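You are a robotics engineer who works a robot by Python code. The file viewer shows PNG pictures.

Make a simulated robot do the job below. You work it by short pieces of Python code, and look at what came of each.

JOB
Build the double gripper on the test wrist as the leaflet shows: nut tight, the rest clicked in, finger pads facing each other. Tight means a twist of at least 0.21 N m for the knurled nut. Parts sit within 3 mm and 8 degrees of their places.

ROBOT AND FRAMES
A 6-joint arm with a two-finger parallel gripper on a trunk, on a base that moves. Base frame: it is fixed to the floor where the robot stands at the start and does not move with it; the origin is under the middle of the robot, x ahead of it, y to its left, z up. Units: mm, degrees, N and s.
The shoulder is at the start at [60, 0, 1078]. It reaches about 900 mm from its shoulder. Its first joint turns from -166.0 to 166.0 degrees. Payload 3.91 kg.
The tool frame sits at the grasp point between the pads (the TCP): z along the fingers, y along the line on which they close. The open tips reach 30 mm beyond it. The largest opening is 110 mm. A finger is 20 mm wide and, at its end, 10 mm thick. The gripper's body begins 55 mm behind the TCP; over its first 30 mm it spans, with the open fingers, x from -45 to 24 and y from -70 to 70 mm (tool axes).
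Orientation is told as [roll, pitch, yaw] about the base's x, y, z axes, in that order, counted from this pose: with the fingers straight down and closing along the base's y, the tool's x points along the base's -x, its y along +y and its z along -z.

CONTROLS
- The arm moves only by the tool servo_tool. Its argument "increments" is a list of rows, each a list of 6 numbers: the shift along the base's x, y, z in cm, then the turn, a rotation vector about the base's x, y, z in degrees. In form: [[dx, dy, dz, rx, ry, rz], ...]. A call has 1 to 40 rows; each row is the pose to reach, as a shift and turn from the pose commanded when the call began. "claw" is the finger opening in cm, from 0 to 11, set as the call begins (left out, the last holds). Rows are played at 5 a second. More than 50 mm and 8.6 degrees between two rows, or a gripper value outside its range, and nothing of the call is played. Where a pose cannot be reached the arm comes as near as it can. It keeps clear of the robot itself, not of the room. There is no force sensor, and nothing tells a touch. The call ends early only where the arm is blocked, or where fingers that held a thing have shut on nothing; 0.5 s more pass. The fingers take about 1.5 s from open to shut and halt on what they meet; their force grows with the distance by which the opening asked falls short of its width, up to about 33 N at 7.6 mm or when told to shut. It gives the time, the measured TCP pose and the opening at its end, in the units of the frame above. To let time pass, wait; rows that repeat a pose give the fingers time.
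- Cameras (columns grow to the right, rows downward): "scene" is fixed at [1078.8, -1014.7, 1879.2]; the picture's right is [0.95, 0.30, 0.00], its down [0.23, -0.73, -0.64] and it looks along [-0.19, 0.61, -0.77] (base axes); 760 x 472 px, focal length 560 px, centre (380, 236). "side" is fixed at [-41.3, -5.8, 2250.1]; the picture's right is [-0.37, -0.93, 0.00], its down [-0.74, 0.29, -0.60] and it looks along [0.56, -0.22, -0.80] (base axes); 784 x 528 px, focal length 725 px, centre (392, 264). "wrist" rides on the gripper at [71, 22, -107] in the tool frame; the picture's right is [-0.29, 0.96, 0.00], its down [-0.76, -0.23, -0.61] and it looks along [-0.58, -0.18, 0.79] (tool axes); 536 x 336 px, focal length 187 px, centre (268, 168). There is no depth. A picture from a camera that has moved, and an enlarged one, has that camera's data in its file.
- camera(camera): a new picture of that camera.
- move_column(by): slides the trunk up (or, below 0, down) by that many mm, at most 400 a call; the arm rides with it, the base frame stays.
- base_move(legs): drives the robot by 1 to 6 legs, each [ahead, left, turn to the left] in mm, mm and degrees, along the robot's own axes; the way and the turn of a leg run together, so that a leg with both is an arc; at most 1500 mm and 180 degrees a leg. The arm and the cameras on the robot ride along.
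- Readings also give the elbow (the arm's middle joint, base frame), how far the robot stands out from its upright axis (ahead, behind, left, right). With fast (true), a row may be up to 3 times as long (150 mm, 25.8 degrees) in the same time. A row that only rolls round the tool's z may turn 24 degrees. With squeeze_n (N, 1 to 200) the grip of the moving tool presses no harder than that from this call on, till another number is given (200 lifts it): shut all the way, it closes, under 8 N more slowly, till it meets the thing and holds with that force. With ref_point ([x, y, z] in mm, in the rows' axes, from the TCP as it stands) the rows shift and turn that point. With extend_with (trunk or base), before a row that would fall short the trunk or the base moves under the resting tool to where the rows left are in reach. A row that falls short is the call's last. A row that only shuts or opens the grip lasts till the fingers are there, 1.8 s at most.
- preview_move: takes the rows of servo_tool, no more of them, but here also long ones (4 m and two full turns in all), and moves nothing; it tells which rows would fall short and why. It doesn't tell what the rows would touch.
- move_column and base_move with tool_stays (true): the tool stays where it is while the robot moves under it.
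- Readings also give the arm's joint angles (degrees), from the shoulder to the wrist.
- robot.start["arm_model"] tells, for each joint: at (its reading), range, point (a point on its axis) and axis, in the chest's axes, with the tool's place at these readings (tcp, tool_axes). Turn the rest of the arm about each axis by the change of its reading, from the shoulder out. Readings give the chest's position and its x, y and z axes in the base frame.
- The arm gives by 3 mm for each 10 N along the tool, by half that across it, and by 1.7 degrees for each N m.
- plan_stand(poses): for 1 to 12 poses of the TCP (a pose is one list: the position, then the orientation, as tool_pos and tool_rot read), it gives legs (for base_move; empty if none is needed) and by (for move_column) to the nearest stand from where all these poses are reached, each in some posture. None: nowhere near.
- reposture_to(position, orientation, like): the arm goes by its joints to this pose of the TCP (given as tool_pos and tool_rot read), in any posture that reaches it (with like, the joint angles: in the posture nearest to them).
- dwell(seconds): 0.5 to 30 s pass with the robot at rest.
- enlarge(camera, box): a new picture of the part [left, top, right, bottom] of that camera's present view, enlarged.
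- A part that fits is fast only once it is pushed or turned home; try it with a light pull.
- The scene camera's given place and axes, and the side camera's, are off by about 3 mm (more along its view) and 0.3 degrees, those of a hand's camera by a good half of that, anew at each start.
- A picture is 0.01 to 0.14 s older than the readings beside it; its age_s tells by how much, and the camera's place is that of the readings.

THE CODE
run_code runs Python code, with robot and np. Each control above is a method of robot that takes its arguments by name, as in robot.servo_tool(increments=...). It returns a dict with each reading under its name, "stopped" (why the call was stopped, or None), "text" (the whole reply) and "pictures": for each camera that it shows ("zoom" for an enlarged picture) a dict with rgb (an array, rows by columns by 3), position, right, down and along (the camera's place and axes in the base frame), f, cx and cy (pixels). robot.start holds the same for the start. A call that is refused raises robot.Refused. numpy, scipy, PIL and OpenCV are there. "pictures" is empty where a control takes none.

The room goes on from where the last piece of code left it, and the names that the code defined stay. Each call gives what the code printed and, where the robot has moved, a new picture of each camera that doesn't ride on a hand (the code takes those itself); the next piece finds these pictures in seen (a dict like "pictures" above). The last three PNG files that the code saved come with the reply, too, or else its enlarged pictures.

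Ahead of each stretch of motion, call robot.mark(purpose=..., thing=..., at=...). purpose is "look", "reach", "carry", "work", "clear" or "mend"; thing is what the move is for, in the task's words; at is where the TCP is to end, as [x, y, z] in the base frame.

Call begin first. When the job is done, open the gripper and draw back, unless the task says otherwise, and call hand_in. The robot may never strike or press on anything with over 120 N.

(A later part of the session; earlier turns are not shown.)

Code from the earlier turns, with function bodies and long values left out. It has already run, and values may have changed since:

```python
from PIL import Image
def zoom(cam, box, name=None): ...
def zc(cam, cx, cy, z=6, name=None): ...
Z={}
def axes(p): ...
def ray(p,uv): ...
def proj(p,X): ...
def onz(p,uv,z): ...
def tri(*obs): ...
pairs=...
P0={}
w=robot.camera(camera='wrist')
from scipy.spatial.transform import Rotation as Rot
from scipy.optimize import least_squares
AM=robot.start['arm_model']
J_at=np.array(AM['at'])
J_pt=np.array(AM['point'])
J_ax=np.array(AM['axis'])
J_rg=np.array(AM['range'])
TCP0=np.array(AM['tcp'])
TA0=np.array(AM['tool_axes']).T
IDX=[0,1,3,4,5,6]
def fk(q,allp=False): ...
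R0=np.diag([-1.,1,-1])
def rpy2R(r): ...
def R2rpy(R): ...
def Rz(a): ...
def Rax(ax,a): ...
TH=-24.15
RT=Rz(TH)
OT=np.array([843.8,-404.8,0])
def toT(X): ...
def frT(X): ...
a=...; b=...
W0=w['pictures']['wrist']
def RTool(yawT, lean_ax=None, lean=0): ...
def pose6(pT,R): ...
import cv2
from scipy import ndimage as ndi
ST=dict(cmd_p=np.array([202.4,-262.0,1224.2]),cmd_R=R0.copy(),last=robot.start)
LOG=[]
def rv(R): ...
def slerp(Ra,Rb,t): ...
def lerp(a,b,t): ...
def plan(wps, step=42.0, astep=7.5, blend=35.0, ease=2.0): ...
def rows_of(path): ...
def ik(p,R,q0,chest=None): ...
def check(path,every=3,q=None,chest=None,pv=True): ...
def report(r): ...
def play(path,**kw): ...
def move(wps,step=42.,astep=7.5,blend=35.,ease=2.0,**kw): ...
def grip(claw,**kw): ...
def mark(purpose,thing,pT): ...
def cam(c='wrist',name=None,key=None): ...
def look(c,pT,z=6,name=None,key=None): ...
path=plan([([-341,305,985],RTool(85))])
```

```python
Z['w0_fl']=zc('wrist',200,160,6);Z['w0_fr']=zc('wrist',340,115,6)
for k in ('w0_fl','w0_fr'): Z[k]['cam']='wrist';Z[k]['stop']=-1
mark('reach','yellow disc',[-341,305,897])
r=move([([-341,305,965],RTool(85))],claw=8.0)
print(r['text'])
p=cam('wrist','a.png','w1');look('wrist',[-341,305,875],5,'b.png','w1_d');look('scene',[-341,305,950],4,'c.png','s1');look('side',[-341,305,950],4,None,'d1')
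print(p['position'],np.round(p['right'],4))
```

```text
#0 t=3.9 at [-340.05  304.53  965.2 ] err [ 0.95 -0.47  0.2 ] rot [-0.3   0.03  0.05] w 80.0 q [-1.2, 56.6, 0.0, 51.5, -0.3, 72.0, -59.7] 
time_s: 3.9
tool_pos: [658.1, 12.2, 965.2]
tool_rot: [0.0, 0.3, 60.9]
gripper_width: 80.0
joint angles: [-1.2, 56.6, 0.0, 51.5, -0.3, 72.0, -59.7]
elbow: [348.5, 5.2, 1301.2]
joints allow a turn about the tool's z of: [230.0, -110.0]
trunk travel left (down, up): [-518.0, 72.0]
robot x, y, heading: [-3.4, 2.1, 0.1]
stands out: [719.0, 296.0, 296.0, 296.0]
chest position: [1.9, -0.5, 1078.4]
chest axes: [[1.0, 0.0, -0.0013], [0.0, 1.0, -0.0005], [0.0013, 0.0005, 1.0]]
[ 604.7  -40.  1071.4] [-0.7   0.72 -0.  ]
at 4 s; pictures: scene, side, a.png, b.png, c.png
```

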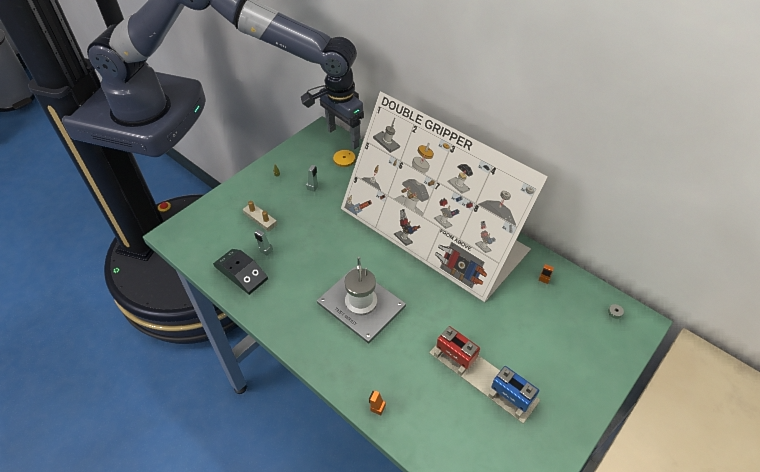

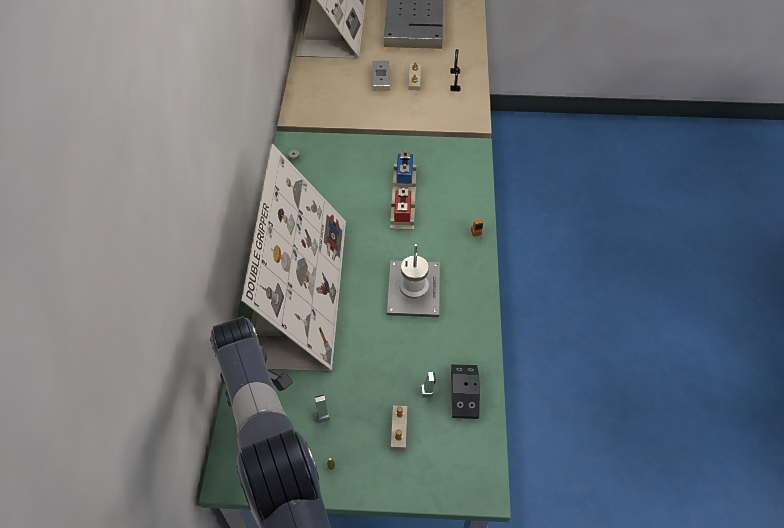

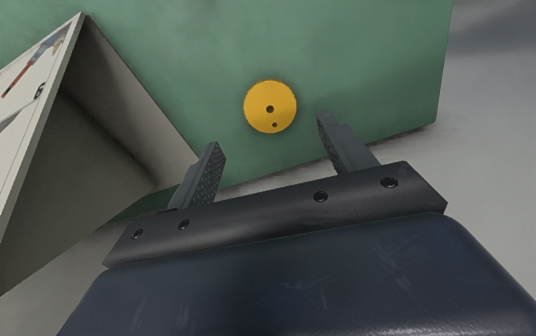

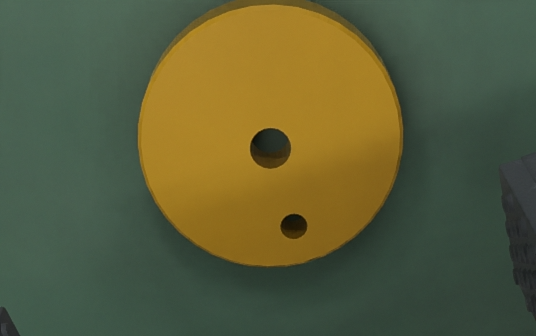

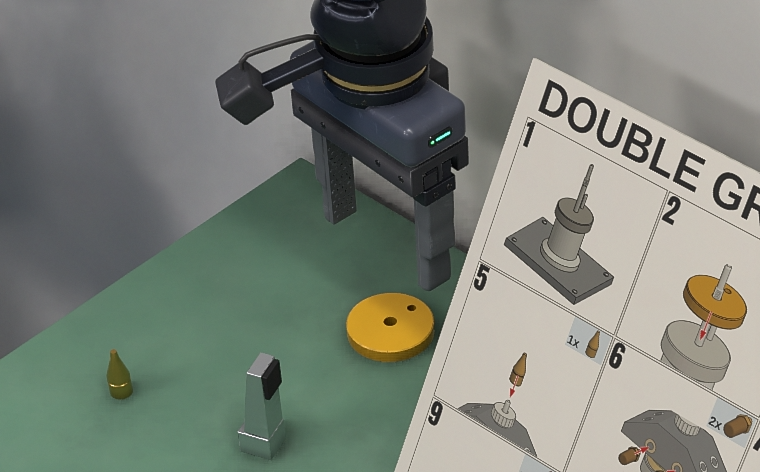

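```python
np.set_printoptions(precision=4)
for p,r in ((W0,robot.start),(Z['w1'],LOG[0]['r'])):
    R=rpy2R(r['tool_rot']);print(R.T@(p['position']-np.array(r['tool_pos'])));print(R.T@axes(p))
print(ST['cmd_R'].T@(Z['w1']['position']-ST['cmd_p']),'\n',ST['cmd_R'].T@axes(Z['w1']))
np.set_printoptions(precision=2)
def keep(key,p,c='wrist'): p['cam']=c;p['stop']=len(LOG)-1;Z[key]=p;return p
keep('w1_fl',zc('wrist',215,155,6));keep('w1_fr',zc('wrist',325,125,6))
def bright(p,g=2.2): return np.clip((p['rgb']/255.)*g*255,0,255).astype(np.uint8)
def tile(ims,name,cols=2):
    h=max(i.shape[0] for i in ims);w_=max(i.shape[1] for i in ims);rows=(len(ims)+cols-1)//cols
    out=np.zeros((rows*h,cols*w_,3),np.uint8)
    for k,i in enumerate(ims): out[(k//cols)*h:(k//cols)*h+i.shape[0],(k%cols)*w_:(k%cols)*w_+i.shape[1]]=i
    Image.fromarray(out).save(name)
tile([bright(Z[k]) for k in ('w0_fl','w0_fr','w1_fl','w1_fr')],'a.png')
p=look('scene',[-341,305,925],6,None,'s1b');Image.fromarray(bright(p,1.8)).save('b.png')
print(toT(onz(Z['w1_d'],(270.5,148),875.5)),toT(onz(Z['w1_d'],(294,226),875.5)))
```

```text
[  72.5   21.  -106.5]
[[-0.2899 -0.7605 -0.5811]
 [ 0.9571 -0.2301 -0.1763]
 [ 0.0003 -0.6072  0.7945]]
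[  72.1363   21.2727 -105.8237]
[[-0.2887 -0.7604 -0.5817]
 [ 0.9574 -0.229  -0.1758]
 [ 0.0004 -0.6077  0.7942]]
[  71.9872   20.2257 -106.4   ] 
 [[-0.2879 -0.7638 -0.5777]
 [ 0.9577 -0.2284 -0.1753]
 [ 0.0019 -0.6037  0.7972]]
[-343.17  300.91  875.5 ] [-341.62  319.3   875.5 ]
at 4 s; pictures: a.png, b.png
```

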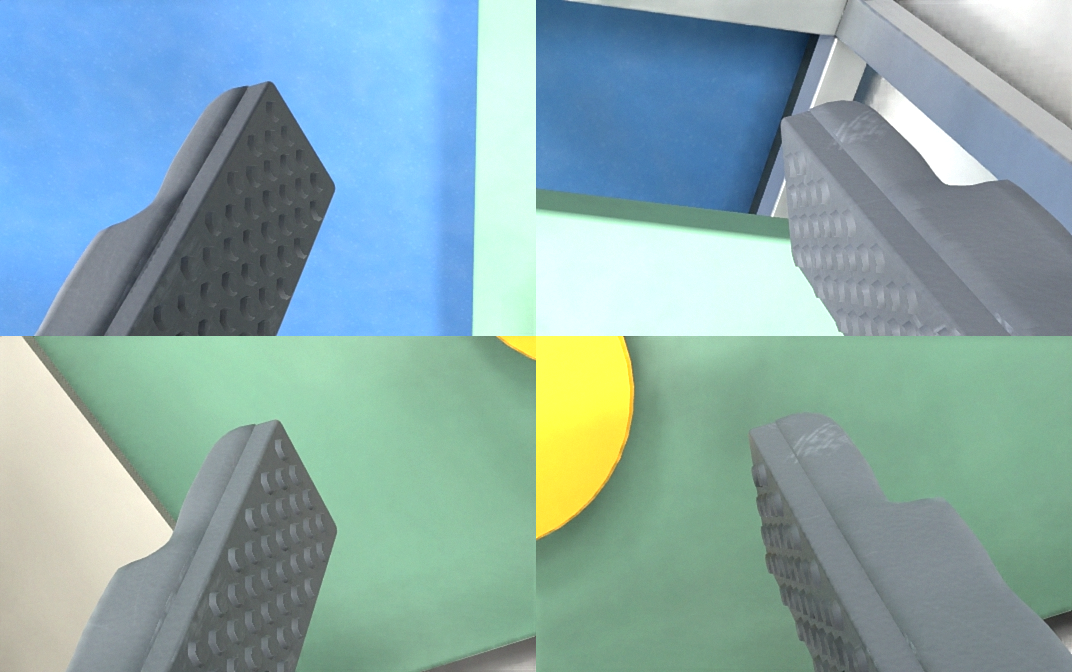

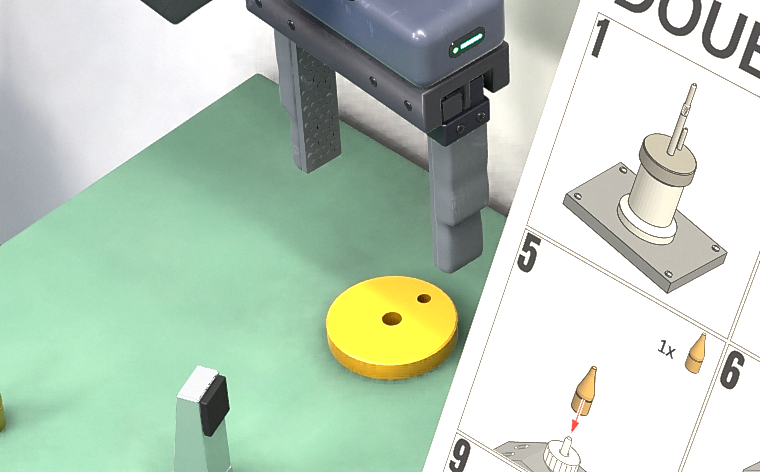

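```python
MC_t=np.array([71.3,21.6,-106.7])
az=np.arctan2(0.2899,0.9571);el=np.arcsin(0.6073)
_al=np.array([-np.sin(el)*np.cos(az),-np.sin(el)*np.sin(az),np.cos(el)]);_r=np.array([-np.sin(az),np.cos(az),0])
MC_R=np.array([_r,np.cross(_al,_r),_al]).T
def toolpose(p):
    R=axes(p)@MC_R.T;return np.array(p['position'])-R@MC_t,R
STOP={-1:toolpose(W0),0:toolpose(Z['w1'])}
OBS=[]   # (picture key, point name, uv, sigma px)
for k,(a,b) in pairs.items():
    s=2.0 if k in('g1top','g2top','o1top','stud_top','blue2') else 1.0
    OBS+=[(a[0],k,a[1],s),(b[0],k,b[1],s)]
OBS+=[('w0_ad','ad_h4',(131.5,184.5),1),('w0_ad','ad_h3',(176,188),1),('w0_noz','noz_tip',(271,164),1),('w1_d','disc_c',(270.5,148),1),('w1_d','disc_p',(294,226),1)]
TOBS=[('w0_fl',(1,-1,110),(271,81),1.5),('w0_fl',(-1,-1,110),(336,187),1.5),('w0_fr',(1,1,110),(245,119),1.5),('w0_fr',(-1,1,110),(258,262),5),
('w1_fl',(1,-1,80),(277.5,84),1.5),('w1_fl',(-1,-1,80),(338,194),1.5),('w1_fr',(1,1,80),(214,93),1.5),('s1b',(1,1,80),(305,172),1.5),('s1b',(-1,1,80),(341,151),1.5)]
SAMEZ=[['screwA','screwB','screwC'],['red1','red2','blue1','blue2'],['g1top','g2top'],['ad_h1','ad_h2','ad_h3','ad_h4'],['disc_c','disc_p'],['ad_c','ad_p']]
CAL=dict(scene=np.zeros(6),side=np.zeros(6),wrist=np.zeros(6),pad=np.array([10,.5,30]),stop={})
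PT={k:v.copy() for k,v in P0.items()}
def cc(p,C=None):
    # the picture with the corrected camera pose
    C=C or CAL;d=C[p['cam']]
    if '_R' not in p: p['_R']=axes(p)
    R=p['_R'];pos=np.array(p['position'])+R@d[:3];R=R@Rot.from_rotvec(np.radians(d[3:])).as_matrix()
    if p['cam']=='wrist' and p['stop'] in C['stop']:
        e=C['stop'][p['stop']];pos=pos+e[:3];R=Rot.from_rotvec(np.radians(e[3:])).as_matrix()@R
    return dict(position=pos,right=R[:,0],down=R[:,1],along=R[:,2],f=p['f'],cx=p['cx'],cy=p['cy'],R=R)
def pj(c,X):
    x=(X-c['position'])@c['R'];return np.stack([c['cx']+c['f']*x[...,0]/x[...,2],c['cy']+c['f']*x[...,1]/x[...,2]],-1)
EXTRA=[]
def BA(sp=0.3,sr=0.03,verbose=True):
    names=sorted({o[1] for o in OBS});stops=sorted({Z[o[0]]['stop'] for o in OBS if Z[o[0]]['cam']=='wrist'})
    for n in names:
        if n not in PT: PT[n]=tri(*[(cc(Z[o[0]]),o[2]) for o in OBS if o[1]==n])[0]
    def un(x):
        C=dict(scene=x[:6],side=x[6:12],wrist=x[12:18],pad=x[18:21],stop={s:x[21+6*i:27+6*i] for i,s in enumerate(stops)})
        return C,dict(zip(names,x[21+6*len(stops):].reshape(-1,3)))
    def f(x):
        C,P=un(x);cs={k:cc(Z[k],C) for k in {o[0] for o in OBS+TOBS}};r=[]
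        for k,n,uv,s in OBS: r+=list((pj(cs[k],P[n])-uv)/s)
        for k,(sx,sy,wd),uv,s in TOBS:
            st=Z[k]['stop'];t,R=STOP[st];e=C['stop'].get(st,np.zeros(6))
            r+=list((pj(cs[k],t+e[:3]+R@np.array([sx*C['pad'][0],sy*(wd/2+C['pad'][1]),C['pad'][2]]))-uv)/s)
        for g in SAMEZ:
            z=np.array([P[n][2] for n in g]);r+=list((z-z.mean())/.1)
        for e in EXTRA: r+=list(np.atleast_1d(e(P)))
        r+=list(C['scene']/[3,3,6,.3,.3,.3])+list(C['side']/[3,3,6,.3,.3,.3])+list(C['wrist']/[1.7,1.7,3,.17,.17,.17])+list((C['pad']-[10,.5,30])/[.4,.5,.3])
        for s in stops: r+=list(C['stop'][s]/([sp]*3+[sr]*3))
        return np.array(r)
    x0=np.r_[CAL['scene'],CAL['side'],CAL['wrist'],CAL['pad'],np.concatenate([CAL['stop'].get(s,np.zeros(6)) for s in stops]),np.concatenate([PT[n] for n in names])]
    s=least_squares(f,x0,loss='soft_l1',f_scale=2.);C,P=un(s.x);CAL.update(C);PT.update(P)
    sd=np.sqrt(np.diag(np.linalg.inv(s.jac.T@s.jac)));Cs,Ps=un(sd)
    print('cost',2*s.cost,'dof',len(s.fun)-len(s.x))
    for k in('scene','side','wrist','pad'): print(k,C[k],'+-',Cs[k])
    if verbose:
        for k in stops: print('stop',k,C['stop'][k])
        for n in names:
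            if verbose is True or n in verbose: print(n,toT(P[n]),'+-',Ps[n])
    for i,o in enumerate(OBS+TOBS):
        if np.abs(s.fun[2*i:2*i+2]).max()>2: print('  res',o,s.fun[2*i:2*i+2]*o[3])
BA()
```

```text
cost 12.036612153387447 dof 67
scene [-0.72  2.37 -0.63 -0.19 -0.14  0.23] +- [2.43 2.63 2.65 0.1  0.09 0.12]
side [-0.48  1.25 -1.29 -0.03 -0.04 -0.14] +- [2.62 2.41 2.59 0.09 0.1  0.1 ]
wrist [ 0.57  0.38  0.64 -0.13 -0.07  0.13] +- [0.32 0.41 1.   0.11 0.1  0.09]
pad [ 9.76  0.9  29.98] +- [0.12 0.33 0.3 ]
stop -1 [ 0.04 -0.04  0.01  0.   -0.    0.  ]
stop 0 [-0.03  0.05  0.01 -0.   -0.   -0.  ]
ad_c [-260.41 -117.18  897.29] +- [0.99 0.91 1.09]
ad_h1 [-219.41 -104.41  884.07] +- [1.01 0.9  1.05]
ad_h2 [-219.07 -128.44  884.07] +- [1.04 0.94 1.05]
ad_h3 [-301.71 -105.88  884.07] +- [0.93 0.86 1.05]
ad_h4 [-301.33 -129.94  884.07] +- [0.96 0.9  1.05]
ad_p [-260.08 -136.18  897.3 ] +- [1.02 0.94 1.09]
blue1 [330.83  34.18 932.25] +- [1.62 1.35 1.26]
blue2 [379.08  34.47 932.27] +- [1.78 1.5  1.26]
disc_c [-342.29  304.76  867.98] +- [0.46 0.48 0.95]
disc_p [-340.64  323.78  867.98] +- [0.47 0.5  0.95]
g1top [-264.1  -43.3  930.1] +- [0.98 0.94 1.09]
g2top [-325.53  177.42  930.1 ] +- [0.76 0.76 1.09]
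noz_tip [-435.23  148.43  894.04] +- [0.58 0.61 0.98]
nut [417.72 334.58 872.98] +- [1.7  1.51 1.51]
o1top [ 173.5  -151.92  908.27] +- [1.61 1.35 1.58]
pin_top [ -0.24  17.64 970.39] +- [1.09 0.91 1.11]
red1 [201.03  33.98 932.27] +- [1.39 1.16 1.26]
red2 [248.81  34.   932.27] +- [1.48 1.22 1.26]
screwA [-64.92 -51.79 871.93] +- [1.1  0.93 1.09]
screwB [ 65.    48.64 871.94] +- [1.19 0.97 1.09]
screwC [ 64.86 -51.41 871.95] +- [1.29 1.05 1.09]
stud_top [  -0.12   -1.4  1025.51] +- [1.19 1.05 1.33]
at 4 s; pictures: none, as the robot has not moved
```

```python
def circ(cT,r,n=(0,0,1),N=72):
    n=np.array(n,float);n/=np.linalg.norm(n);a=np.cross(n,[0,1,0] if abs(n[1])<.9 else [1,0,0]);a/=np.linalg.norm(a);b=np.cross(n,a)
    t=np.linspace(0,2*np.pi,N+1)[:,None];return np.array(cT,float)+r*(np.cos(t)*a+np.sin(t)*b)
def over(key,polys,g=1.0,sc=2,crop=None,col=(255,0,255)):
    p=Z[key];c=cc(p);im=cv2.resize(bright(p,g),None,fx=sc,fy=sc,interpolation=cv2.INTER_CUBIC)
    for P in polys:
        uv=(pj(c,frT(np.atleast_2d(P))))*sc-.5
        if len(uv)==1: cv2.drawMarker(im,tuple(int(round(x)) for x in uv[0]),col,cv2.MARKER_CROSS,9,1)
        else: cv2.polylines(im,[np.round(uv*16).astype(np.int32)],False,col,1,cv2.LINE_AA,4)
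    if crop: im=im[crop[1]*sc:crop[3]*sc,crop[0]*sc:crop[2]*sc]
    return im
def oz(key,uv,z): return toT(onz(cc(Z[key]),uv,z))
def tr(*obs):
    X,e=tri(*[(cc(Z[k]),uv) for k,uv in obs]);return toT(X),np.round(e,2)
def zat(key,uv,uvT):
    o,d=ray(cc(Z[key]),uv);o=toT(o);d=d@RT;t=((np.array(uvT[:2])-o[:2])@d[:2])/(d[:2]@d[:2]);return o+t*d
c=toT(PT['disc_c']);e=np.array([0,0,1.])
M=[circ(c,4.5),circ(c-.7*e,29),circ(c-8*e,29),circ(c-8*e,4.5),circ(toT(PT['disc_p']),3)]
tile([over('s_d',M,sc=4,crop=(500,70,670,205)),over('d_d',M,sc=3,crop=(60,100,270,290)),over('w1_d',M,crop=(110,0,440,290))],'a.png')
for k,(a,b) in {'g1base':(('s_ad',(434,214)),('d_ad',(359,235))),'adbase':(('s_ad',(165,305)),('d_ad',(638,365))),'plate':(('s_w',(127,289)),('d_w',(543,487))),'o1':(('s_o',(335.5,303)),('d_g',(673,504))),'g2':(('s_d',(363,323)),('d_d',(581,208)))}.items(): print(k,tr(a,b))
```

```text
g1base (array([-275.75,  -50.06,  859.99]), array([0.66, 0.66]))
adbase (array([-319.54, -146.15,  859.38]), array([0.16, 0.16]))
plate (array([-71.92, -61.69, 855.41]), array([0.19, 0.19]))
o1 (array([ 172.28, -163.92,  859.21]), array([0.23, 0.23]))
g2 (array([-338.15,  162.47,  857.39]), array([0.31, 0.31]))
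at 4 s; pictures: a.png
```

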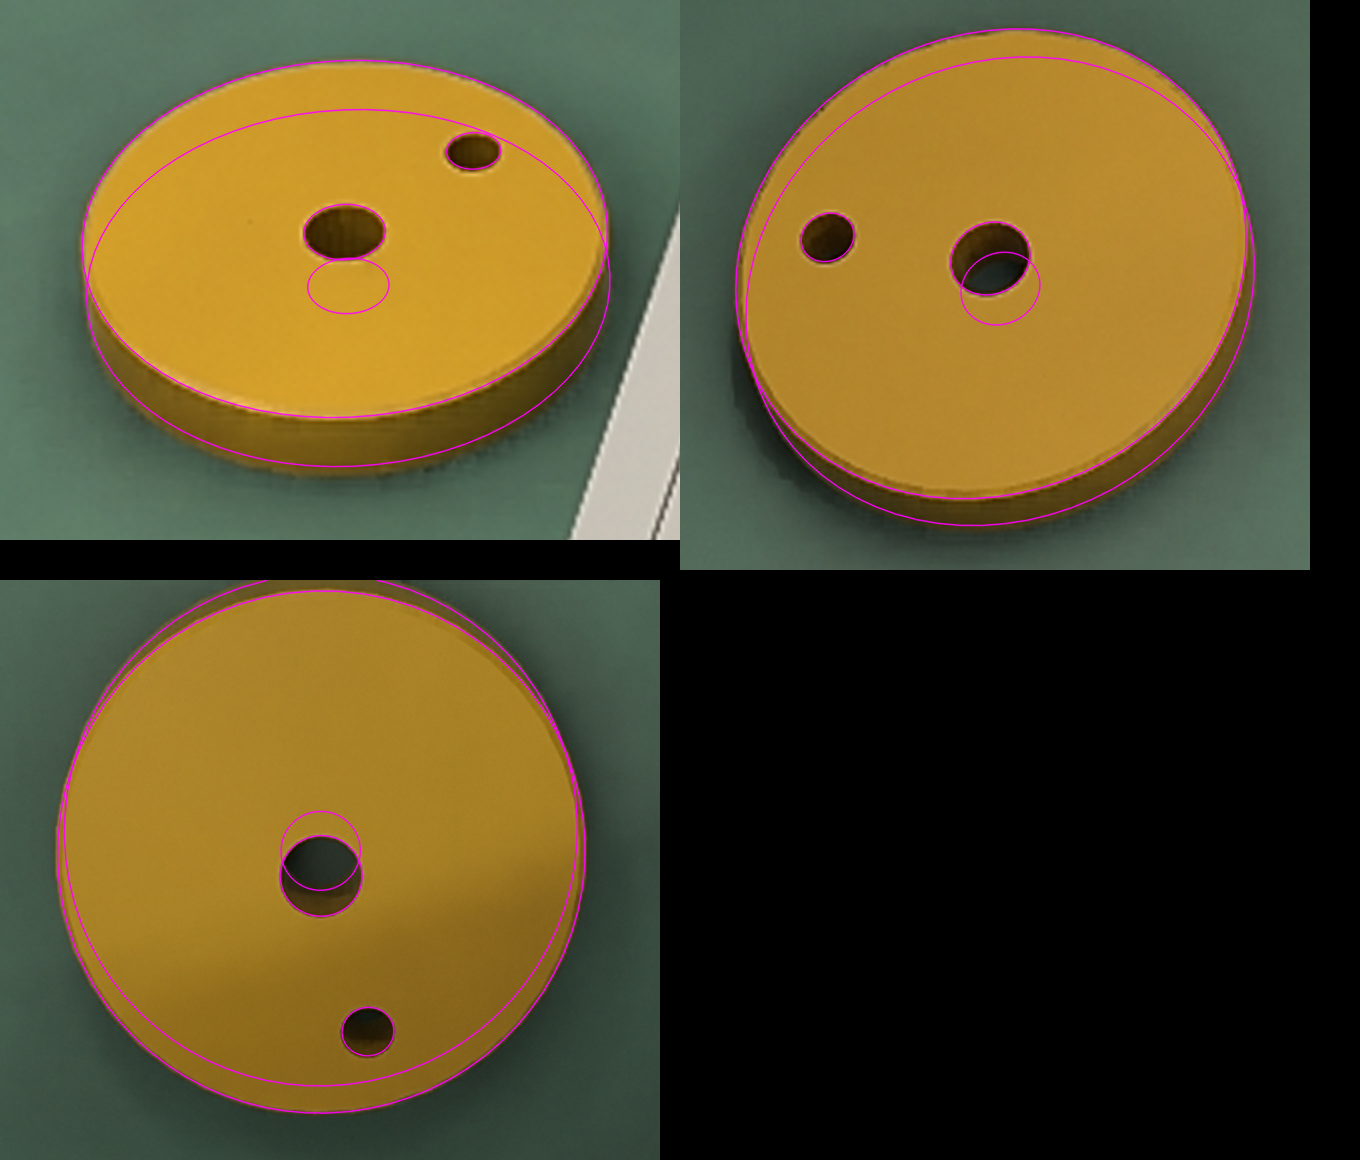

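```python
def now(show=True):
    p=cam('wrist');t,R=toolpose(p);STOP[len(LOG)-1]=(t,R);Z['W%d'%(len(LOG)-1)]=p
    if show: print('  camTCP',toT(t),'err',(t-ST['cmd_p'])@RT,'rot',rv(R@ST['cmd_R'].T)@RT,'tip',toT(t+30*R[:,2]))
    return toT(t),RT.T@R
now()
r=move([([-342.3,305.0,890.5],RTool(85))],step=25)
now()
look('wrist',[-342,305,866],2.6,'a.png','w2');look('scene',[-341,305,880],6,'b.png','s2');
```

```text
camTCP [-339.82  303.73  964.37] err [ 1.18 -1.27 -0.63] rot [-0.28 -0.01  0.12] tip [-339.82  303.59  934.37]
#1 t=6.0 at [-343.12  302.82  890.2 ] err [-0.82 -2.18 -0.3 ] rot [-0.3   0.03  0.05] w 80.0 q [-1.3, 62.2, 0.0, 54.5, -0.3, 63.3, -59.5] 
  camTCP [-342.72  303.6   890.25] err [-0.42 -1.4  -0.25] rot [-0.21  0.    0.05] tip [-342.73  303.49  860.25]
at 6 s; pictures: scene, side, a.png, b.png
```

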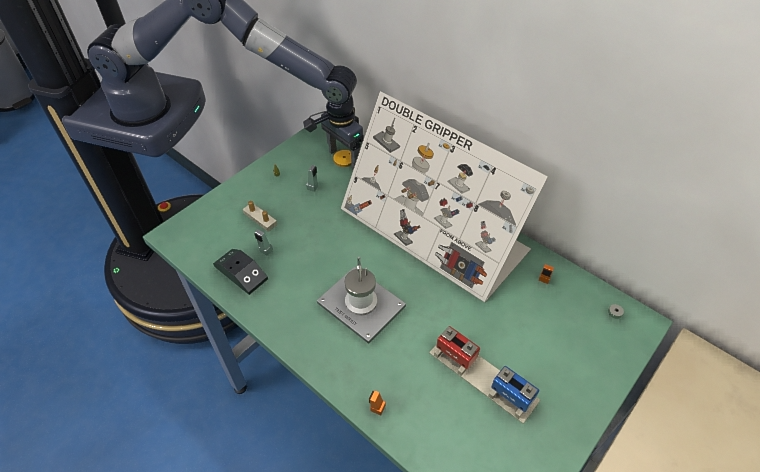

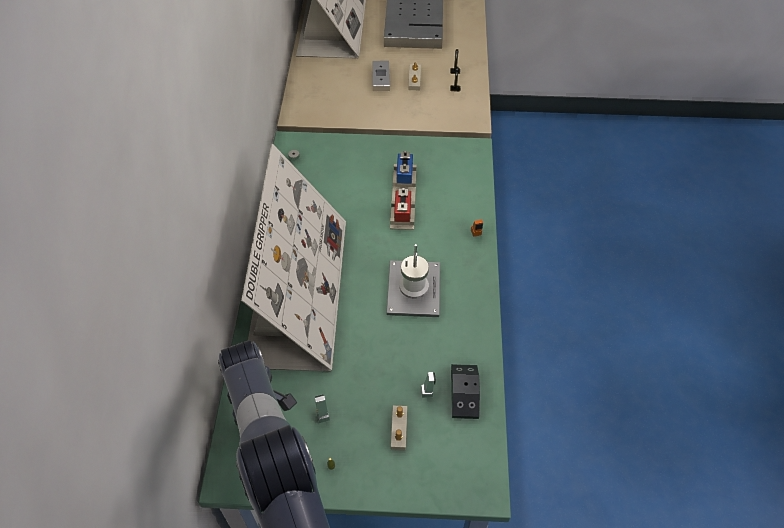

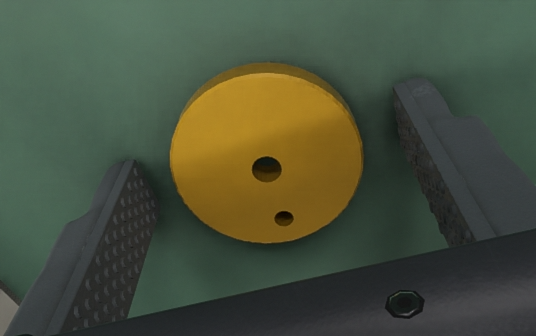

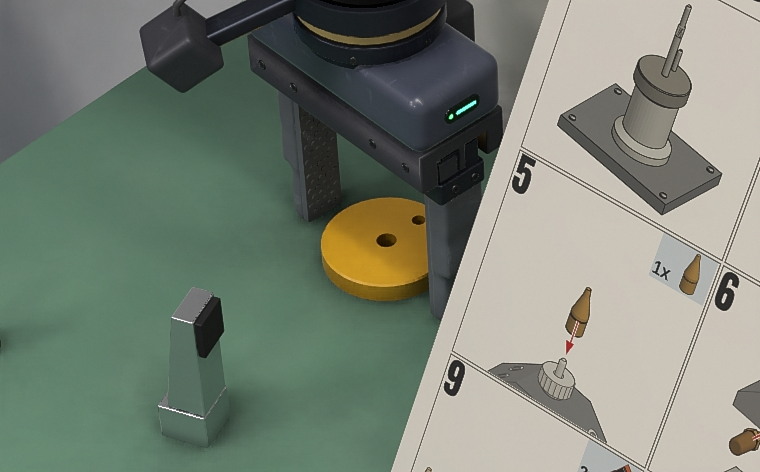

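```python
def edges(key,UV,Nn,rng=5,pol=0,sig=0.8):
    # sub-pixel edge along the normals; pol>0: brighter along +normal
    p=Z[key]
    if '_f' not in p: p['_f']=ndi.gaussian_filter(np.sqrt(p['rgb'].astype(float))*16,(sig,sig,0))
    s=np.arange(-rng,rng+.01,.25);X=UV[:,None,:]+s[None,:,None]*Nn[:,None,:]-.5
    V=np.stack([ndi.map_coordinates(p['_f'][...,c],[X[...,1],X[...,0]],order=1,mode='nearest') for c in range(3)],-1)
    G=ndi.gaussian_filter1d(V,2,axis=1,order=1,mode='nearest')*4
    g=np.linalg.norm(G,axis=-1) if pol==0 else pol*G.sum(-1)/1.7
    j=g.argmax(1);H,W=p['rgb'].shape[:2]
    ok=(j>0)&(j<len(s)-1)&(UV[:,0]>2)&(UV[:,0]<W-2)&(UV[:,1]>2)&(UV[:,1]<H-2)
    return UV+s[j][:,None]*Nn,g.max(1)*ok
def fitmodel(keys,model,x0,rngs=(6,3,2),pol=0,thr=2.5,prior=None,mask=None):
    # model(x,key) -> list of dense polylines in the table frame
    x=np.array(x0,float);cs={k:cc(Z[k]) for k in keys}
    for rng in rngs:
        T={}
        for k in keys:
            U=[pj(cs[k],frT(P)) for P in model(x,k)];tg=np.concatenate([np.gradient(u,axis=0) for u in U]);U=np.concatenate(U)
            Nn=np.c_[tg[:,1],-tg[:,0]];Nn/=np.linalg.norm(Nn,axis=1)[:,None]+1e-12
            if pol: Nn*=np.sign(((U-U.mean(0))*Nn).sum(1))[:,None]
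            E,g=edges(k,U,Nn,rng,pol);ok=g>thr
            if mask: ok&=mask(k,U)
            T[k]=(E,Nn,ok)
        def f(y):
            r=[(((pj(cs[k],frT(np.concatenate(model(y,k))))-T[k][0])*T[k][1]).sum(1))[T[k][2]] for k in keys]
            if prior is not None: r.append((y-np.array(x0))/prior)
            return np.concatenate(r)
        s=least_squares(f,x,loss='cauchy',f_scale=max(.5,rng/4));x=s.x
    return x,float(np.median(np.abs(s.fun))),len(s.fun)
def hole(key,uv0,cT,r,n=(0,0,1),pol=0,rngs=(4,2)):
    # image place of a circle's centre, refined from its edge
    c=cc(Z[key]);d=(frT(cT)-c['position'])@c['R'][:,2]
    if uv0 is None: uv0=pj(c,frT(cT))
    def cen(x): return toT(c['position']+c['R']@np.array([(x[0]-c['cx'])/c['f'],(x[1]-c['cy'])/c['f'],1])*d)
    x,e,m=fitmodel([key],lambda x,k:[circ(cen(x),x[2],n)],[uv0[0],uv0[1],r],rngs,pol)
    print('  hole',key,x,'res %.2f'%e,m);return tuple(x[:2])
def setobs(key,name,uv,s):
    OBS[:]=[o for o in OBS if not(o[0]==key and o[1]==name)]+[(key,name,uv,s)]
def T(n): return toT(PT[n])
look('wrist',[-342,305,866],4.5,None,'w2z')
for k in('w1_d','w2','w2z'):
    print(k,fitmodel([k],lambda x,k:[circ(x-.7*e,29),circ(x,4.5)],T('disc_c'),(8,3,2)))
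for k in('s_d','d_d','w1_d','w2z'):
    setobs(k,'disc_c',hole(k,None,T('disc_c'),4.5,pol=1,rngs=(6,2)),.4);setobs(k,'disc_p',hole(k,None,T('disc_p'),3,pol=1,rngs=(6,2)),.4)
for k in('s_ad','d_ad'):
    setobs(k,'ad_c',hole(k,None,T('ad_c'),4.5,pol=1),.4);setobs(k,'ad_p',hole(k,None,T('ad_p'),3,pol=1),.4)
for k in('s_n','d_n'): setobs(k,'nut',hole(k,None,T('nut'),4.5,pol=1),.4)
BA(verbose=['disc_c','stud_top'])
r=grip(0.0);now();look('wrist',[-342,305,866],4.5,'a.png','w3z')
print(fitmodel(['w3z'],lambda x,k:[circ(x-.7*e,29),circ(x,4.5)],T('disc_c'),(8,3,2)))
```

```text
w1_d (array([-342.39,  304.4 ,  869.18]), 0.23193384226235714, 146)
w2 (array([-342.27,  304.46,  869.6 ]), 0.2270906025593286, 146)
w2z (array([-342.27,  304.47,  869.56]), 0.25003515517307434, 146)
  hole s_d [586.15 128.35   4.38] res 0.02 73
  hole s_d [618.38 108.18   2.97] res 0.04 73
  hole d_d [163.38 186.45   4.46] res 0.02 73
  hole d_d [109.26 179.5    3.05] res 0.03 73
  hole w1_d [270.5  148.69   4.49] res 0.01 73
  hole w1_d [293.89 226.58   3.07] res 0.01 73
  hole w2z [265.82 170.98   4.52] res 0.12 73
  hole w2z [295.66 255.85   3.1 ] res 0.05 73
  hole s_ad [305.72 281.29   4.42] res 0.02 73
  hole s_ad [265.21 313.32   3.  ] res 0.01 73
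  hole d_ad [560.46 155.51   4.36] res 0.02 73
  hole d_ad [615.59 157.21   2.97] res 0.01 73
  hole s_n [600.03 326.61   4.26] res 0.02 73
  hole d_n [354.34 165.75   4.15] res 0.01 73
cost 14.08048066829091 dof 71
scene [-0.47  2.63 -0.68 -0.16 -0.13  0.22] +- [2.33 2.6  2.52 0.1  0.09 0.11]
side [-0.1   1.55 -1.2  -0.   -0.07 -0.13] +- [2.58 2.27 2.52 0.09 0.1  0.09]
wrist [ 0.47  0.17  1.01 -0.19 -0.03  0.13] +- [0.29 0.37 0.94 0.1  0.09 0.08]
pad [ 9.75  0.78 29.97] +- [0.12 0.3  0.3 ]
stop -1 [ 0.05 -0.01  0.03  0.   -0.01  0.  ]
stop 0 [ 0.1   0.09  0.14  0.   -0.01 -0.  ]
stop 1 [-0.14 -0.07 -0.15 -0.    0.    0.  ]
disc_c [-342.11  305.02  868.19] +- [0.37 0.36 0.82]
stud_top [   0.12   -1.13 1025.73] +- [1.14 0.98 1.29]
#2 t=7.2 at [-343.21  303.99  890.3 ] err [-0.91 -1.01 -0.2 ] rot [-0.1   0.01  0.05] w 56.4 q [-1.2, 62.3, 0.0, 54.3, -0.1, 63.4, -59.8] 
  camTCP [-342.03  303.77  891.42] err [ 0.27 -1.23  0.92] rot [-0.03  0.07  0.18] tip [-342.07  303.75  861.42]
(array([-341.84,  305.43,  870.25]), 0.21761917577778636, 146)
at 7 s; pictures: scene, side, a.png
```

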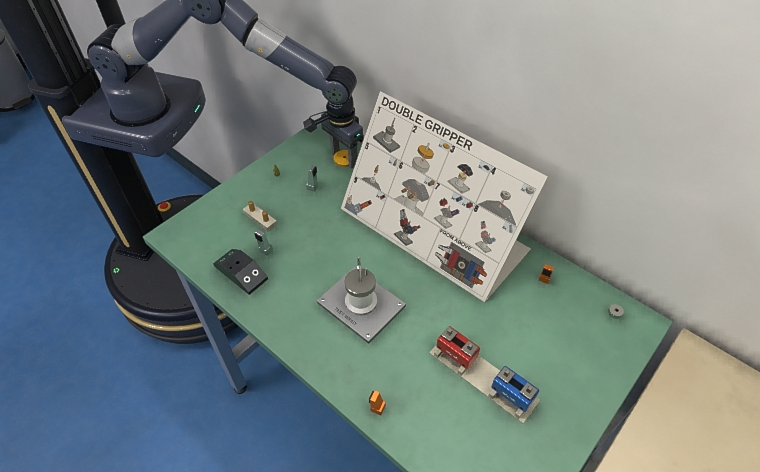

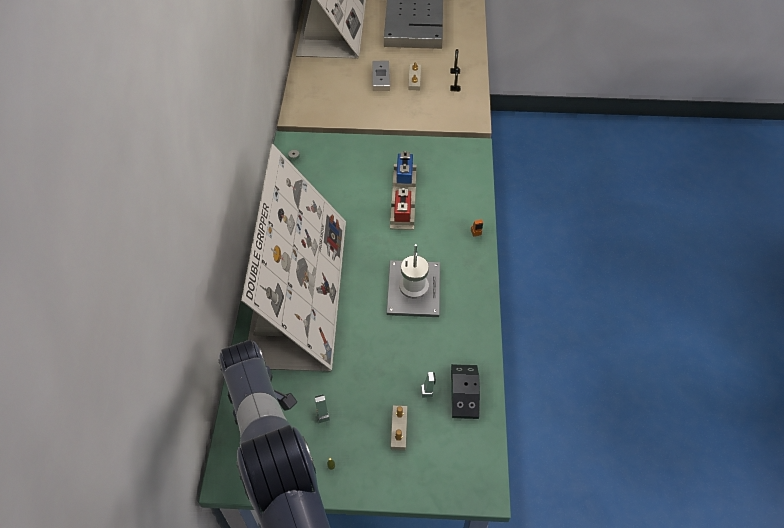

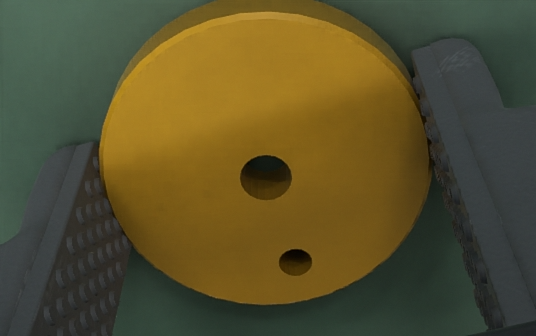

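```python
mark('carry','yellow disc',[0,-1,980])
def RB(yaw): return Rz(yaw)@R0
pc=toT([370,30,1130])
path=plan([([-342.3,305,1010],None),(pc,RB(0))],blend=50);check(path,6)
r=play(path);now()
look('wrist',toT(STOP[3][0])-22*e,4,'a.png','w4z')
def leg(a,b):
    th=np.radians(b[2]-a[2]);d=Rz(-a[2])[:2,:2]@(np.array(b[:2])-np.array(a[:2]))
    if abs(th)>1e-6:
        V=np.array([[np.sin(th),-(1-np.cos(th))],[1-np.cos(th),np.sin(th)]])/th;d=np.linalg.solve(V,d)
    return [float(d[0]),float(d[1]),float(b[2]-a[2])]
def simleg(a,l,n=50):
    p=np.array(a[:2],float);h=a[2];out=[]
    for i in range(n):
        p=p+Rz(h+l[2]/n/2)[:2,:2]@np.array(l[:2])/n;h+=l[2]/n;out.append(p)
    return np.array(out)
S=list(toT([0,0,0])[:2])+[24.15];W1=[-660,-490,62];W2=[100,-465,90]
legs=[leg(S,W1),leg(W1,W2)];print(legs)
pp=np.r_[simleg(S,legs[0]),simleg(W1,legs[1])]
print(np.linalg.norm(pp-[-469,-149],axis=1).min(),np.linalg.norm(pp-[-515,-200],axis=1).min(),pp[:,1].min())
print([oz('d',uv,858) for uv in[(491,138),(497,270),(505,420)]],oz('s',(410,471),858),oz('s_o',(170,318),858))
```

```text
0 [-342.  305.  904.] [ -1.  61.  54.   0.  65. -59.] 
6 [-451.  264. 1059.] [ -2.  33.  76.   0.  71. -34.] 
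12 [-610.  203. 1130.] [ -6.   3. 100.   0.  76.   6.] 
every row is in reach
#3 t=9.4 at [-496.99  244.9  1079.  ] err [113.23  42.   -51.  ] rot [-0.26  0.18 25.5 ] w 0.0 q [-2.8, 24.3, 0.0, 84.7, -0.2, 71.1, -22.5] STOP stopped in row 9: the held thing left the tool; the commanded pose is now the measured one
time_s: 9.4
tool_pos: [490.5, 22.0, 1079.0]
tool_rot: [-0.1, 0.3, 25.5]
gripper_width: 0.0
joint angles: [-2.8, 24.3, 0.0, 84.7, -0.2, 71.1, -22.5]
elbow: [182.2, 6.5, 1420.5]
joints allow a turn about the tool's z of: [190.0, -150.0]
trunk travel left (down, up): [-518.0, 72.0]
robot x, y, heading: [-3.4, 2.1, 0.1]
stands out: [538.0, 296.0, 296.0, 296.0]
chest position: [1.4, -0.5, 1078.3]
chest axes: [[1.0, 0.0, -0.0008], [0.0, 1.0, -0.0005], [0.0008, 0.0005, 1.0]]
stopped in row 9: the held thing left the tool; the commanded pose is now the measured one
Traceback (most recent call last):
  File "code19", line 6, in <module>
    r=play(path);now()
  File "code12", line 60, in play
    if r['stopped']: print(r['text']);raise RuntimeError('stopped')
                                      ^^^^^^^^^^^^^^^^^^^^^^^^^^^^^
RuntimeError: stopped
at 9 s; pictures: scene, side
```

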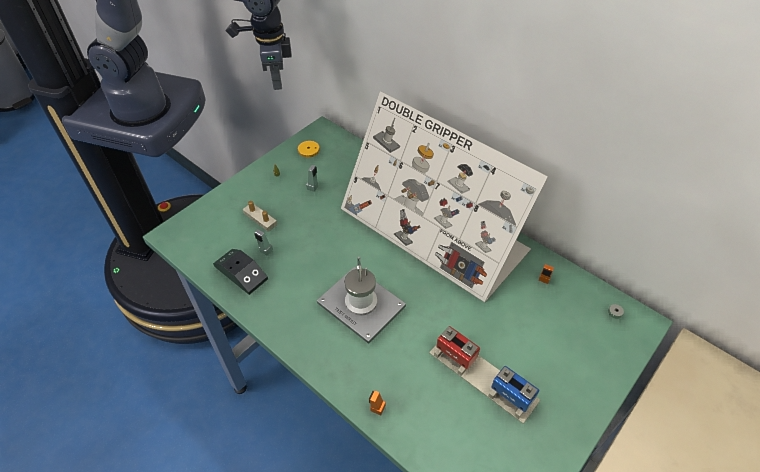

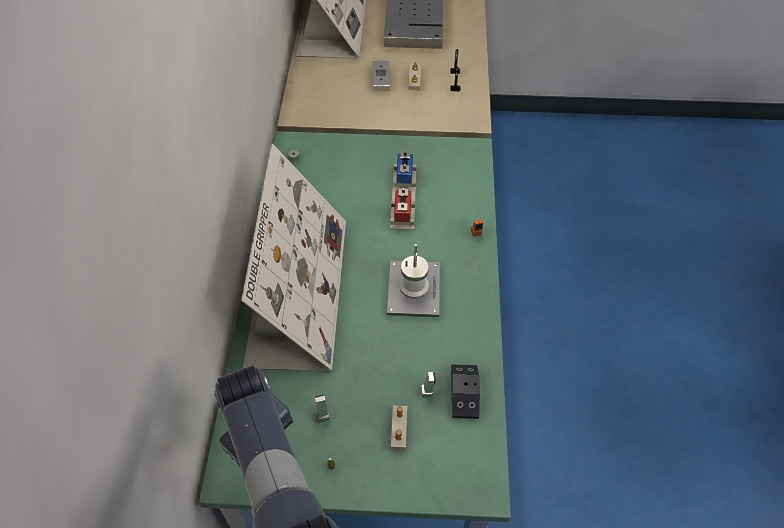

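```python
t,R=now()
r=ST['last'];ST['cmd_p']=(np.array(r['tool_pos'])+frT(t))/2;ST['cmd_R']=slerp(rpy2R(r['tool_rot']),RT@R,.5)
c=oz('s',(308.5,148),868);print(c)
look('scene',c+[0,-60,0],6,'a.png','s4');look('wrist',c,5,'b.png','w4');cam('wrist','c.png');
```

```text
camTCP [-495.96  243.34 1079.31] err [114.26  40.44 -50.69] rot [-0.2   0.   25.36] tip [-495.94  243.24 1049.31]
[-439.9   267.67  868.  ]
at 9 s; pictures: a.png, b.png, c.png
```

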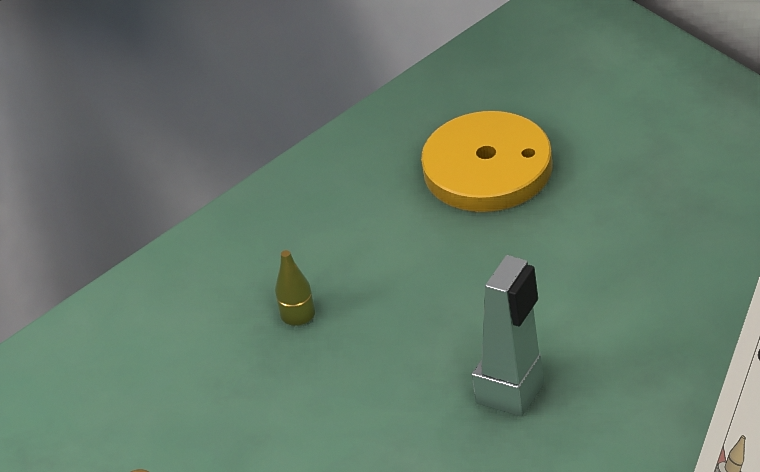

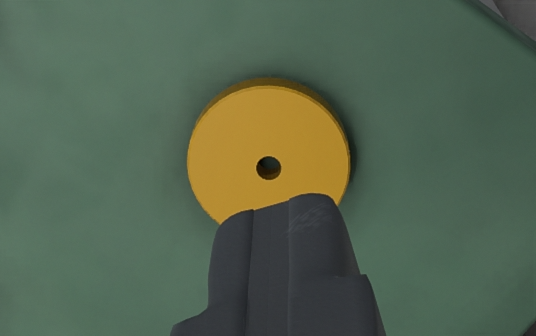

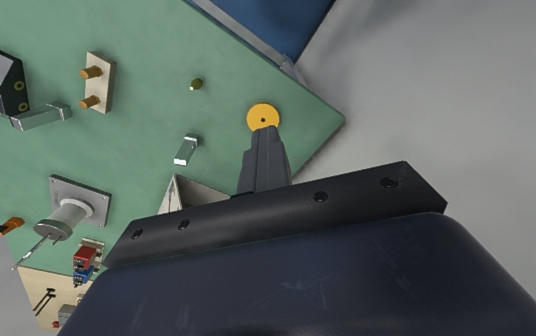

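```python
def tcam(key):
    # the hand camera in the tool frame
    p=Z[key];d=CAL['wrist'];R=MC_R@Rot.from_rotvec(np.radians(d[3:])).as_matrix()
    return dict(position=MC_t+MC_R@d[:3],right=R[:,0],down=R[:,1],along=R[:,2],f=p['f'],cx=p['cx'],cy=p['cy'],R=R)
for k,uv in (('w3z',(98,141)),('w3z',(412.5,50)),('w1_fl',(277.5,84)),('w1_fr',(214,93))): print(k,onz(tcam(k),uv,30))
look('wrist',[-260,-100,880],6,None,'w4_ad');look('wrist',[0,0,960],5,None,'w4_w');look('wrist',[-350,10,880],5,None,'w4_sil');look('wrist',[-435,148,880],6,None,'w4_noz');look('wrist',[-326,177,900],6,None,'w4_g2');look('wrist',[280,34,920],6,None,'w4_g')
tile([bright(Z[k],1.3) for k in('w4_ad','w4_w','w4_sil','w4_noz','w4_g2','w4_g')],'a.png')
tile([over('w2z',[],2.2),over('w3z',[],2.2)],'b.png',1)
```

```text
w3z [  9.56 -28.37  30.  ]
w3z [ 9.87 29.26 30.  ]
w1_fl [  9.6  -40.95  30.  ]
w1_fr [ 9.83 40.91 30.  ]
at 9 s; pictures: a.png, b.png
```

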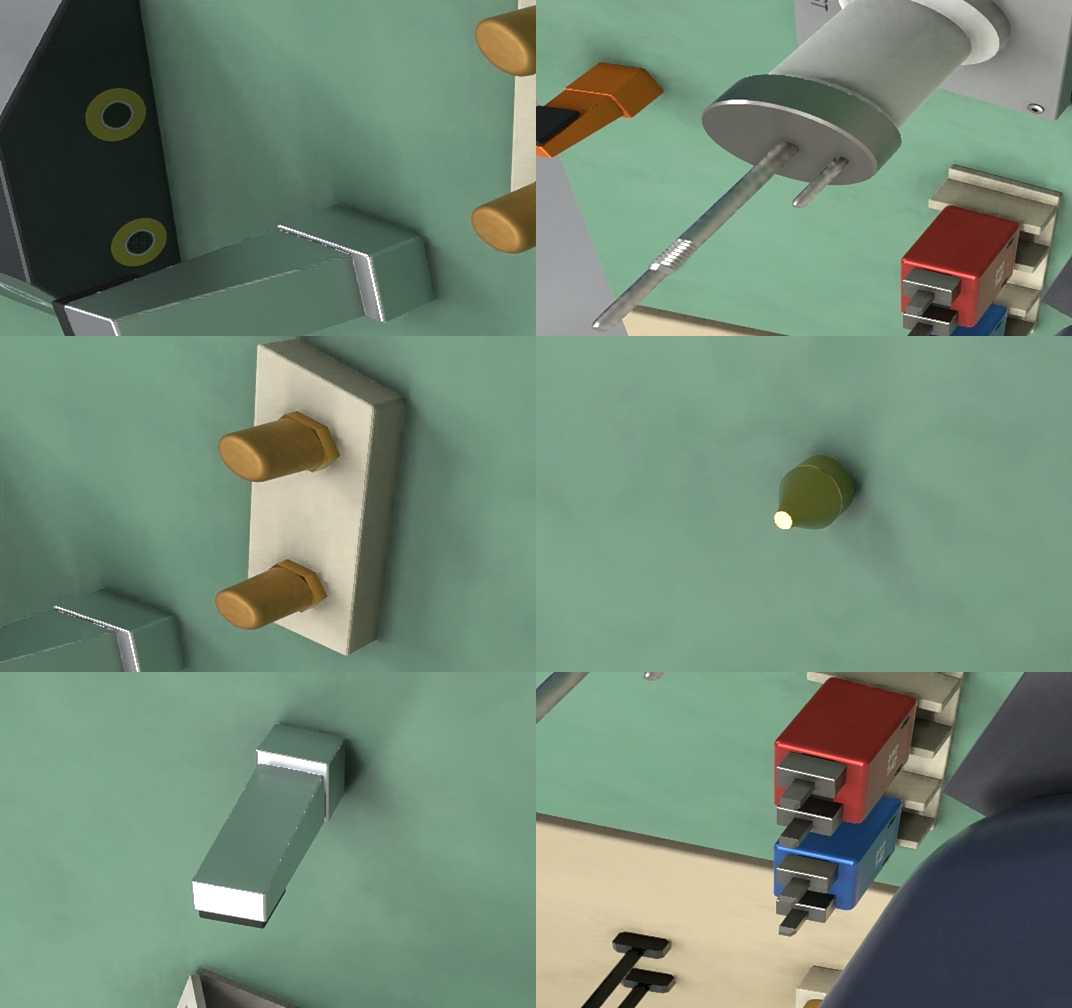

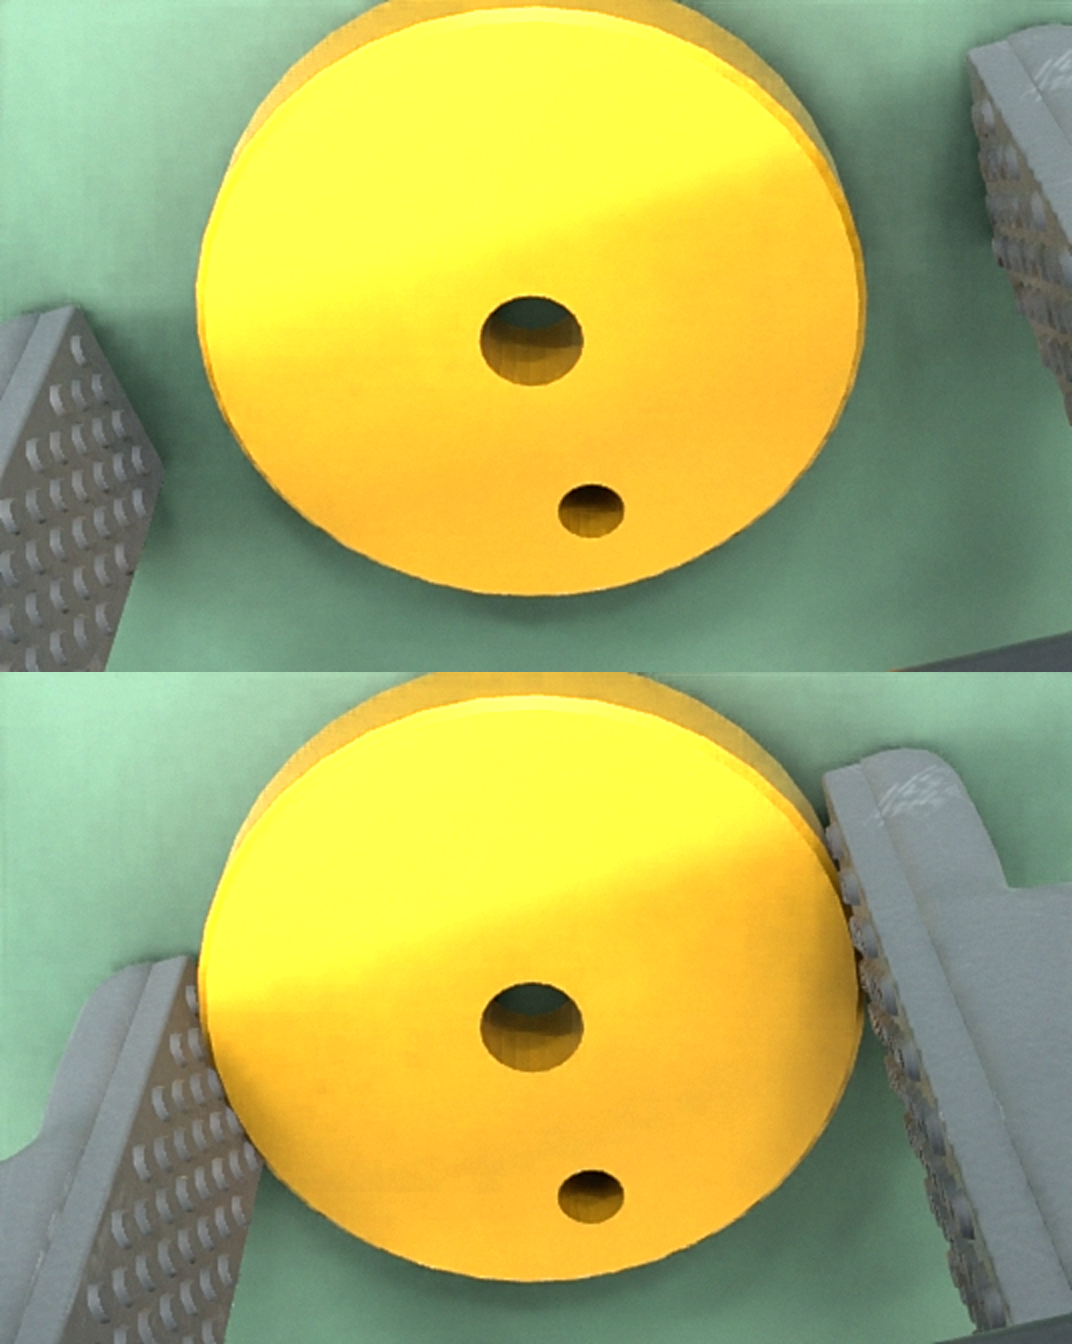

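```python
setobs('w4_noz','noz_tip',hole('w4_noz',(783.5-536,520-336),T('noz_tip'),2,pol=-1),.5)
setobs('d_d','noz_tip',hole('d_d',None,T('noz_tip'),2,pol=-1),.5)
setobs('w4_g2','g2top',(230,901.5-672),1.5)
setobs('w4_w','stud_top',(598-536,326.5),2);setobs('w4_w','pin_top',(797-536,204),1.5)
setobs('w4_w','screwD',(1036-536,108),1);setobs('d_w','screwD',(255,436),1)
setobs('w4_g','red1',(790-536,807-672),1.5);setobs('w4_g','red2',(789.5-536,843-672),1.5);setobs('w4_g','blue1',(788.5-536,910.5-672),1.5);setobs('w4_g','blue2',(787.5-536,931-672),1.5)
SAMEZ[0].append('screwD')
c=oz('s4',(486,152),868)
for k in('s4','w4'): setobs(k,'disc2_c',hole(k,None,c,4.5,pol=1,rngs=(8,3,2)),.4)
SAMEZ[4].append('disc2_c')
BA(sp=.45,sr=.05)
p2=oz('s4',hole('s4',(528,153),c,3,pol=1),T('disc2_c')[2]);d=p2-T('disc2_c');print(d,np.degrees(np.arctan2(d[1],d[0])))
for k in('w1_d','w2z','w3z'):
    cT=T('disc_c');print(k,fitmodel([k],lambda x,k:[circ(np.r_[x[:2],cT[2]-1],x[2]),circ(np.r_[x[:2],cT[2]],x[3])],[cT[0],cT[1],29,4.5],(8,3,2)))
for k in('s_d','d_d'):
    cT=T('disc_c');print(k,fitmodel([k],lambda x,k:[circ(np.r_[x[:2],cT[2]-1],x[2]),circ(np.r_[x[:2],cT[2]],x[3])],[cT[0],cT[1],29,4.5],(3,2)))
```

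```text
hole w4_noz [247.24 184.35   2.09] res 0.05 73
  hole d_d [585.65 438.96   2.06] res 0.02 73
  hole s4 [486.11 152.48   4.4 ] res 0.01 73
  hole w4 [268.83 168.32   4.39] res 0.02 73
cost 640.2095393376568 dof 91
scene [-0.74  2.25 -1.05 -0.17 -0.12  0.21] +- [1.91 2.41 2.39 0.09 0.07 0.09]
side [-0.26  1.27 -1.48  0.   -0.06 -0.14] +- [2.23 1.84 2.39 0.07 0.08 0.07]
wrist [ 0.54  0.19  0.91 -0.16 -0.06  0.14] +- [0.26 0.34 0.86 0.09 0.08 0.07]
pad [ 9.75  0.82 29.98] +- [0.11 0.28 0.3 ]
stop -1 [ 0.24 -0.02  0.17 -0.   -0.03  0.  ]
stop 0 [ 0.23  0.08  0.32  0.01 -0.02 -0.01]
stop 1 [ 0.08 -0.03 -0.06 -0.   -0.   -0.  ]
stop 3 [-0.61  0.01 -0.41 -0.    0.04 -0.01]
ad_c [-259.94 -116.92  897.76] +- [0.74 0.74 0.97]
ad_h1 [-219.   -104.16  884.68] +- [0.79 0.79 0.98]
ad_h2 [-218.66 -128.19  884.68] +- [0.82 0.82 0.98]
ad_h3 [-301.31 -105.64  884.68] +- [0.75 0.71 0.98]
ad_h4 [-300.93 -129.69  884.68] +- [0.77 0.74 0.98]
ad_p [-259.64 -135.95  897.77] +- [0.76 0.76 0.98]
blue1 [331.26  34.64 932.85] +- [1.32 1.18 1.16]
blue2 [379.25  34.8  932.82] +- [1.46 1.3  1.16]
disc2_c [-440.09  268.46  868.57] +- [0.46 0.41 0.83]
disc_c [-341.98  304.95  868.55] +- [0.44 0.38 0.83]
disc_p [-340.3   323.98  868.56] +- [0.45 0.4  0.83]
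g1top [-263.71  -43.06  930.52] +- [0.85 0.84 0.97]
g2top [-325.39  177.73  930.52] +- [0.66 0.51 0.96]
noz_tip [-434.79  148.53  894.66] +- [0.48 0.38 0.88]
nut [418.1  334.89 873.68] +- [1.45 1.17 1.25]
o1top [ 173.86 -151.66  909.05] +- [1.27 1.26 1.53]
pin_top [  0.04  17.79 970.96] +- [0.89 0.83 1.01]
red1 [201.4   34.37 932.84] +- [1.14 1.04 1.15]
red2 [249.11  34.39 932.83] +- [1.2  1.09 1.15]
screwA [-64.54 -51.58 873.06] +- [0.88 0.86 1.04]
screwB [ 65.34  48.81 873.07] +- [0.97 0.88 1.04]
screwC [ 65.22 -51.21 873.08] +- [1.01 0.97 1.04]
screwD [-64.3   48.11 873.13] +- [0.99 0.89 1.05]
stud_top [   0.01   -1.42 1025.74] +- [1.   0.95 1.07]
  res ('w4_w', 'screwD', (500, 108), 1) [  17.13 -134.07]
  res ('w4_g', 'blue1', (252.5, 238.5), 1.5) [-1.   -7.53]
  hole s4 [528.38 153.01   2.99] res 0.02 73
[14.52 12.16 -0.  ] 39.94883601771269
w1_d (array([-341.98,  304.95,   29.13,    4.48]), 0.009066071696401378, 146)
w2z (array([-341.97,  304.94,   29.2 ,    4.51]), 0.23294533757078772, 146)
w3z (array([-341.47,  306.36,   29.42,    4.55]), 0.213342159279179, 146)
s_d (array([-342.04,  305.04,   29.02,    4.38]), 0.230676268035582, 146)
d_d (array([-341.92,  304.97,   29.  ,    4.45]), 0.017799616454370597, 146)
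at 9 s; pictures: none, as the robot has not moved
```

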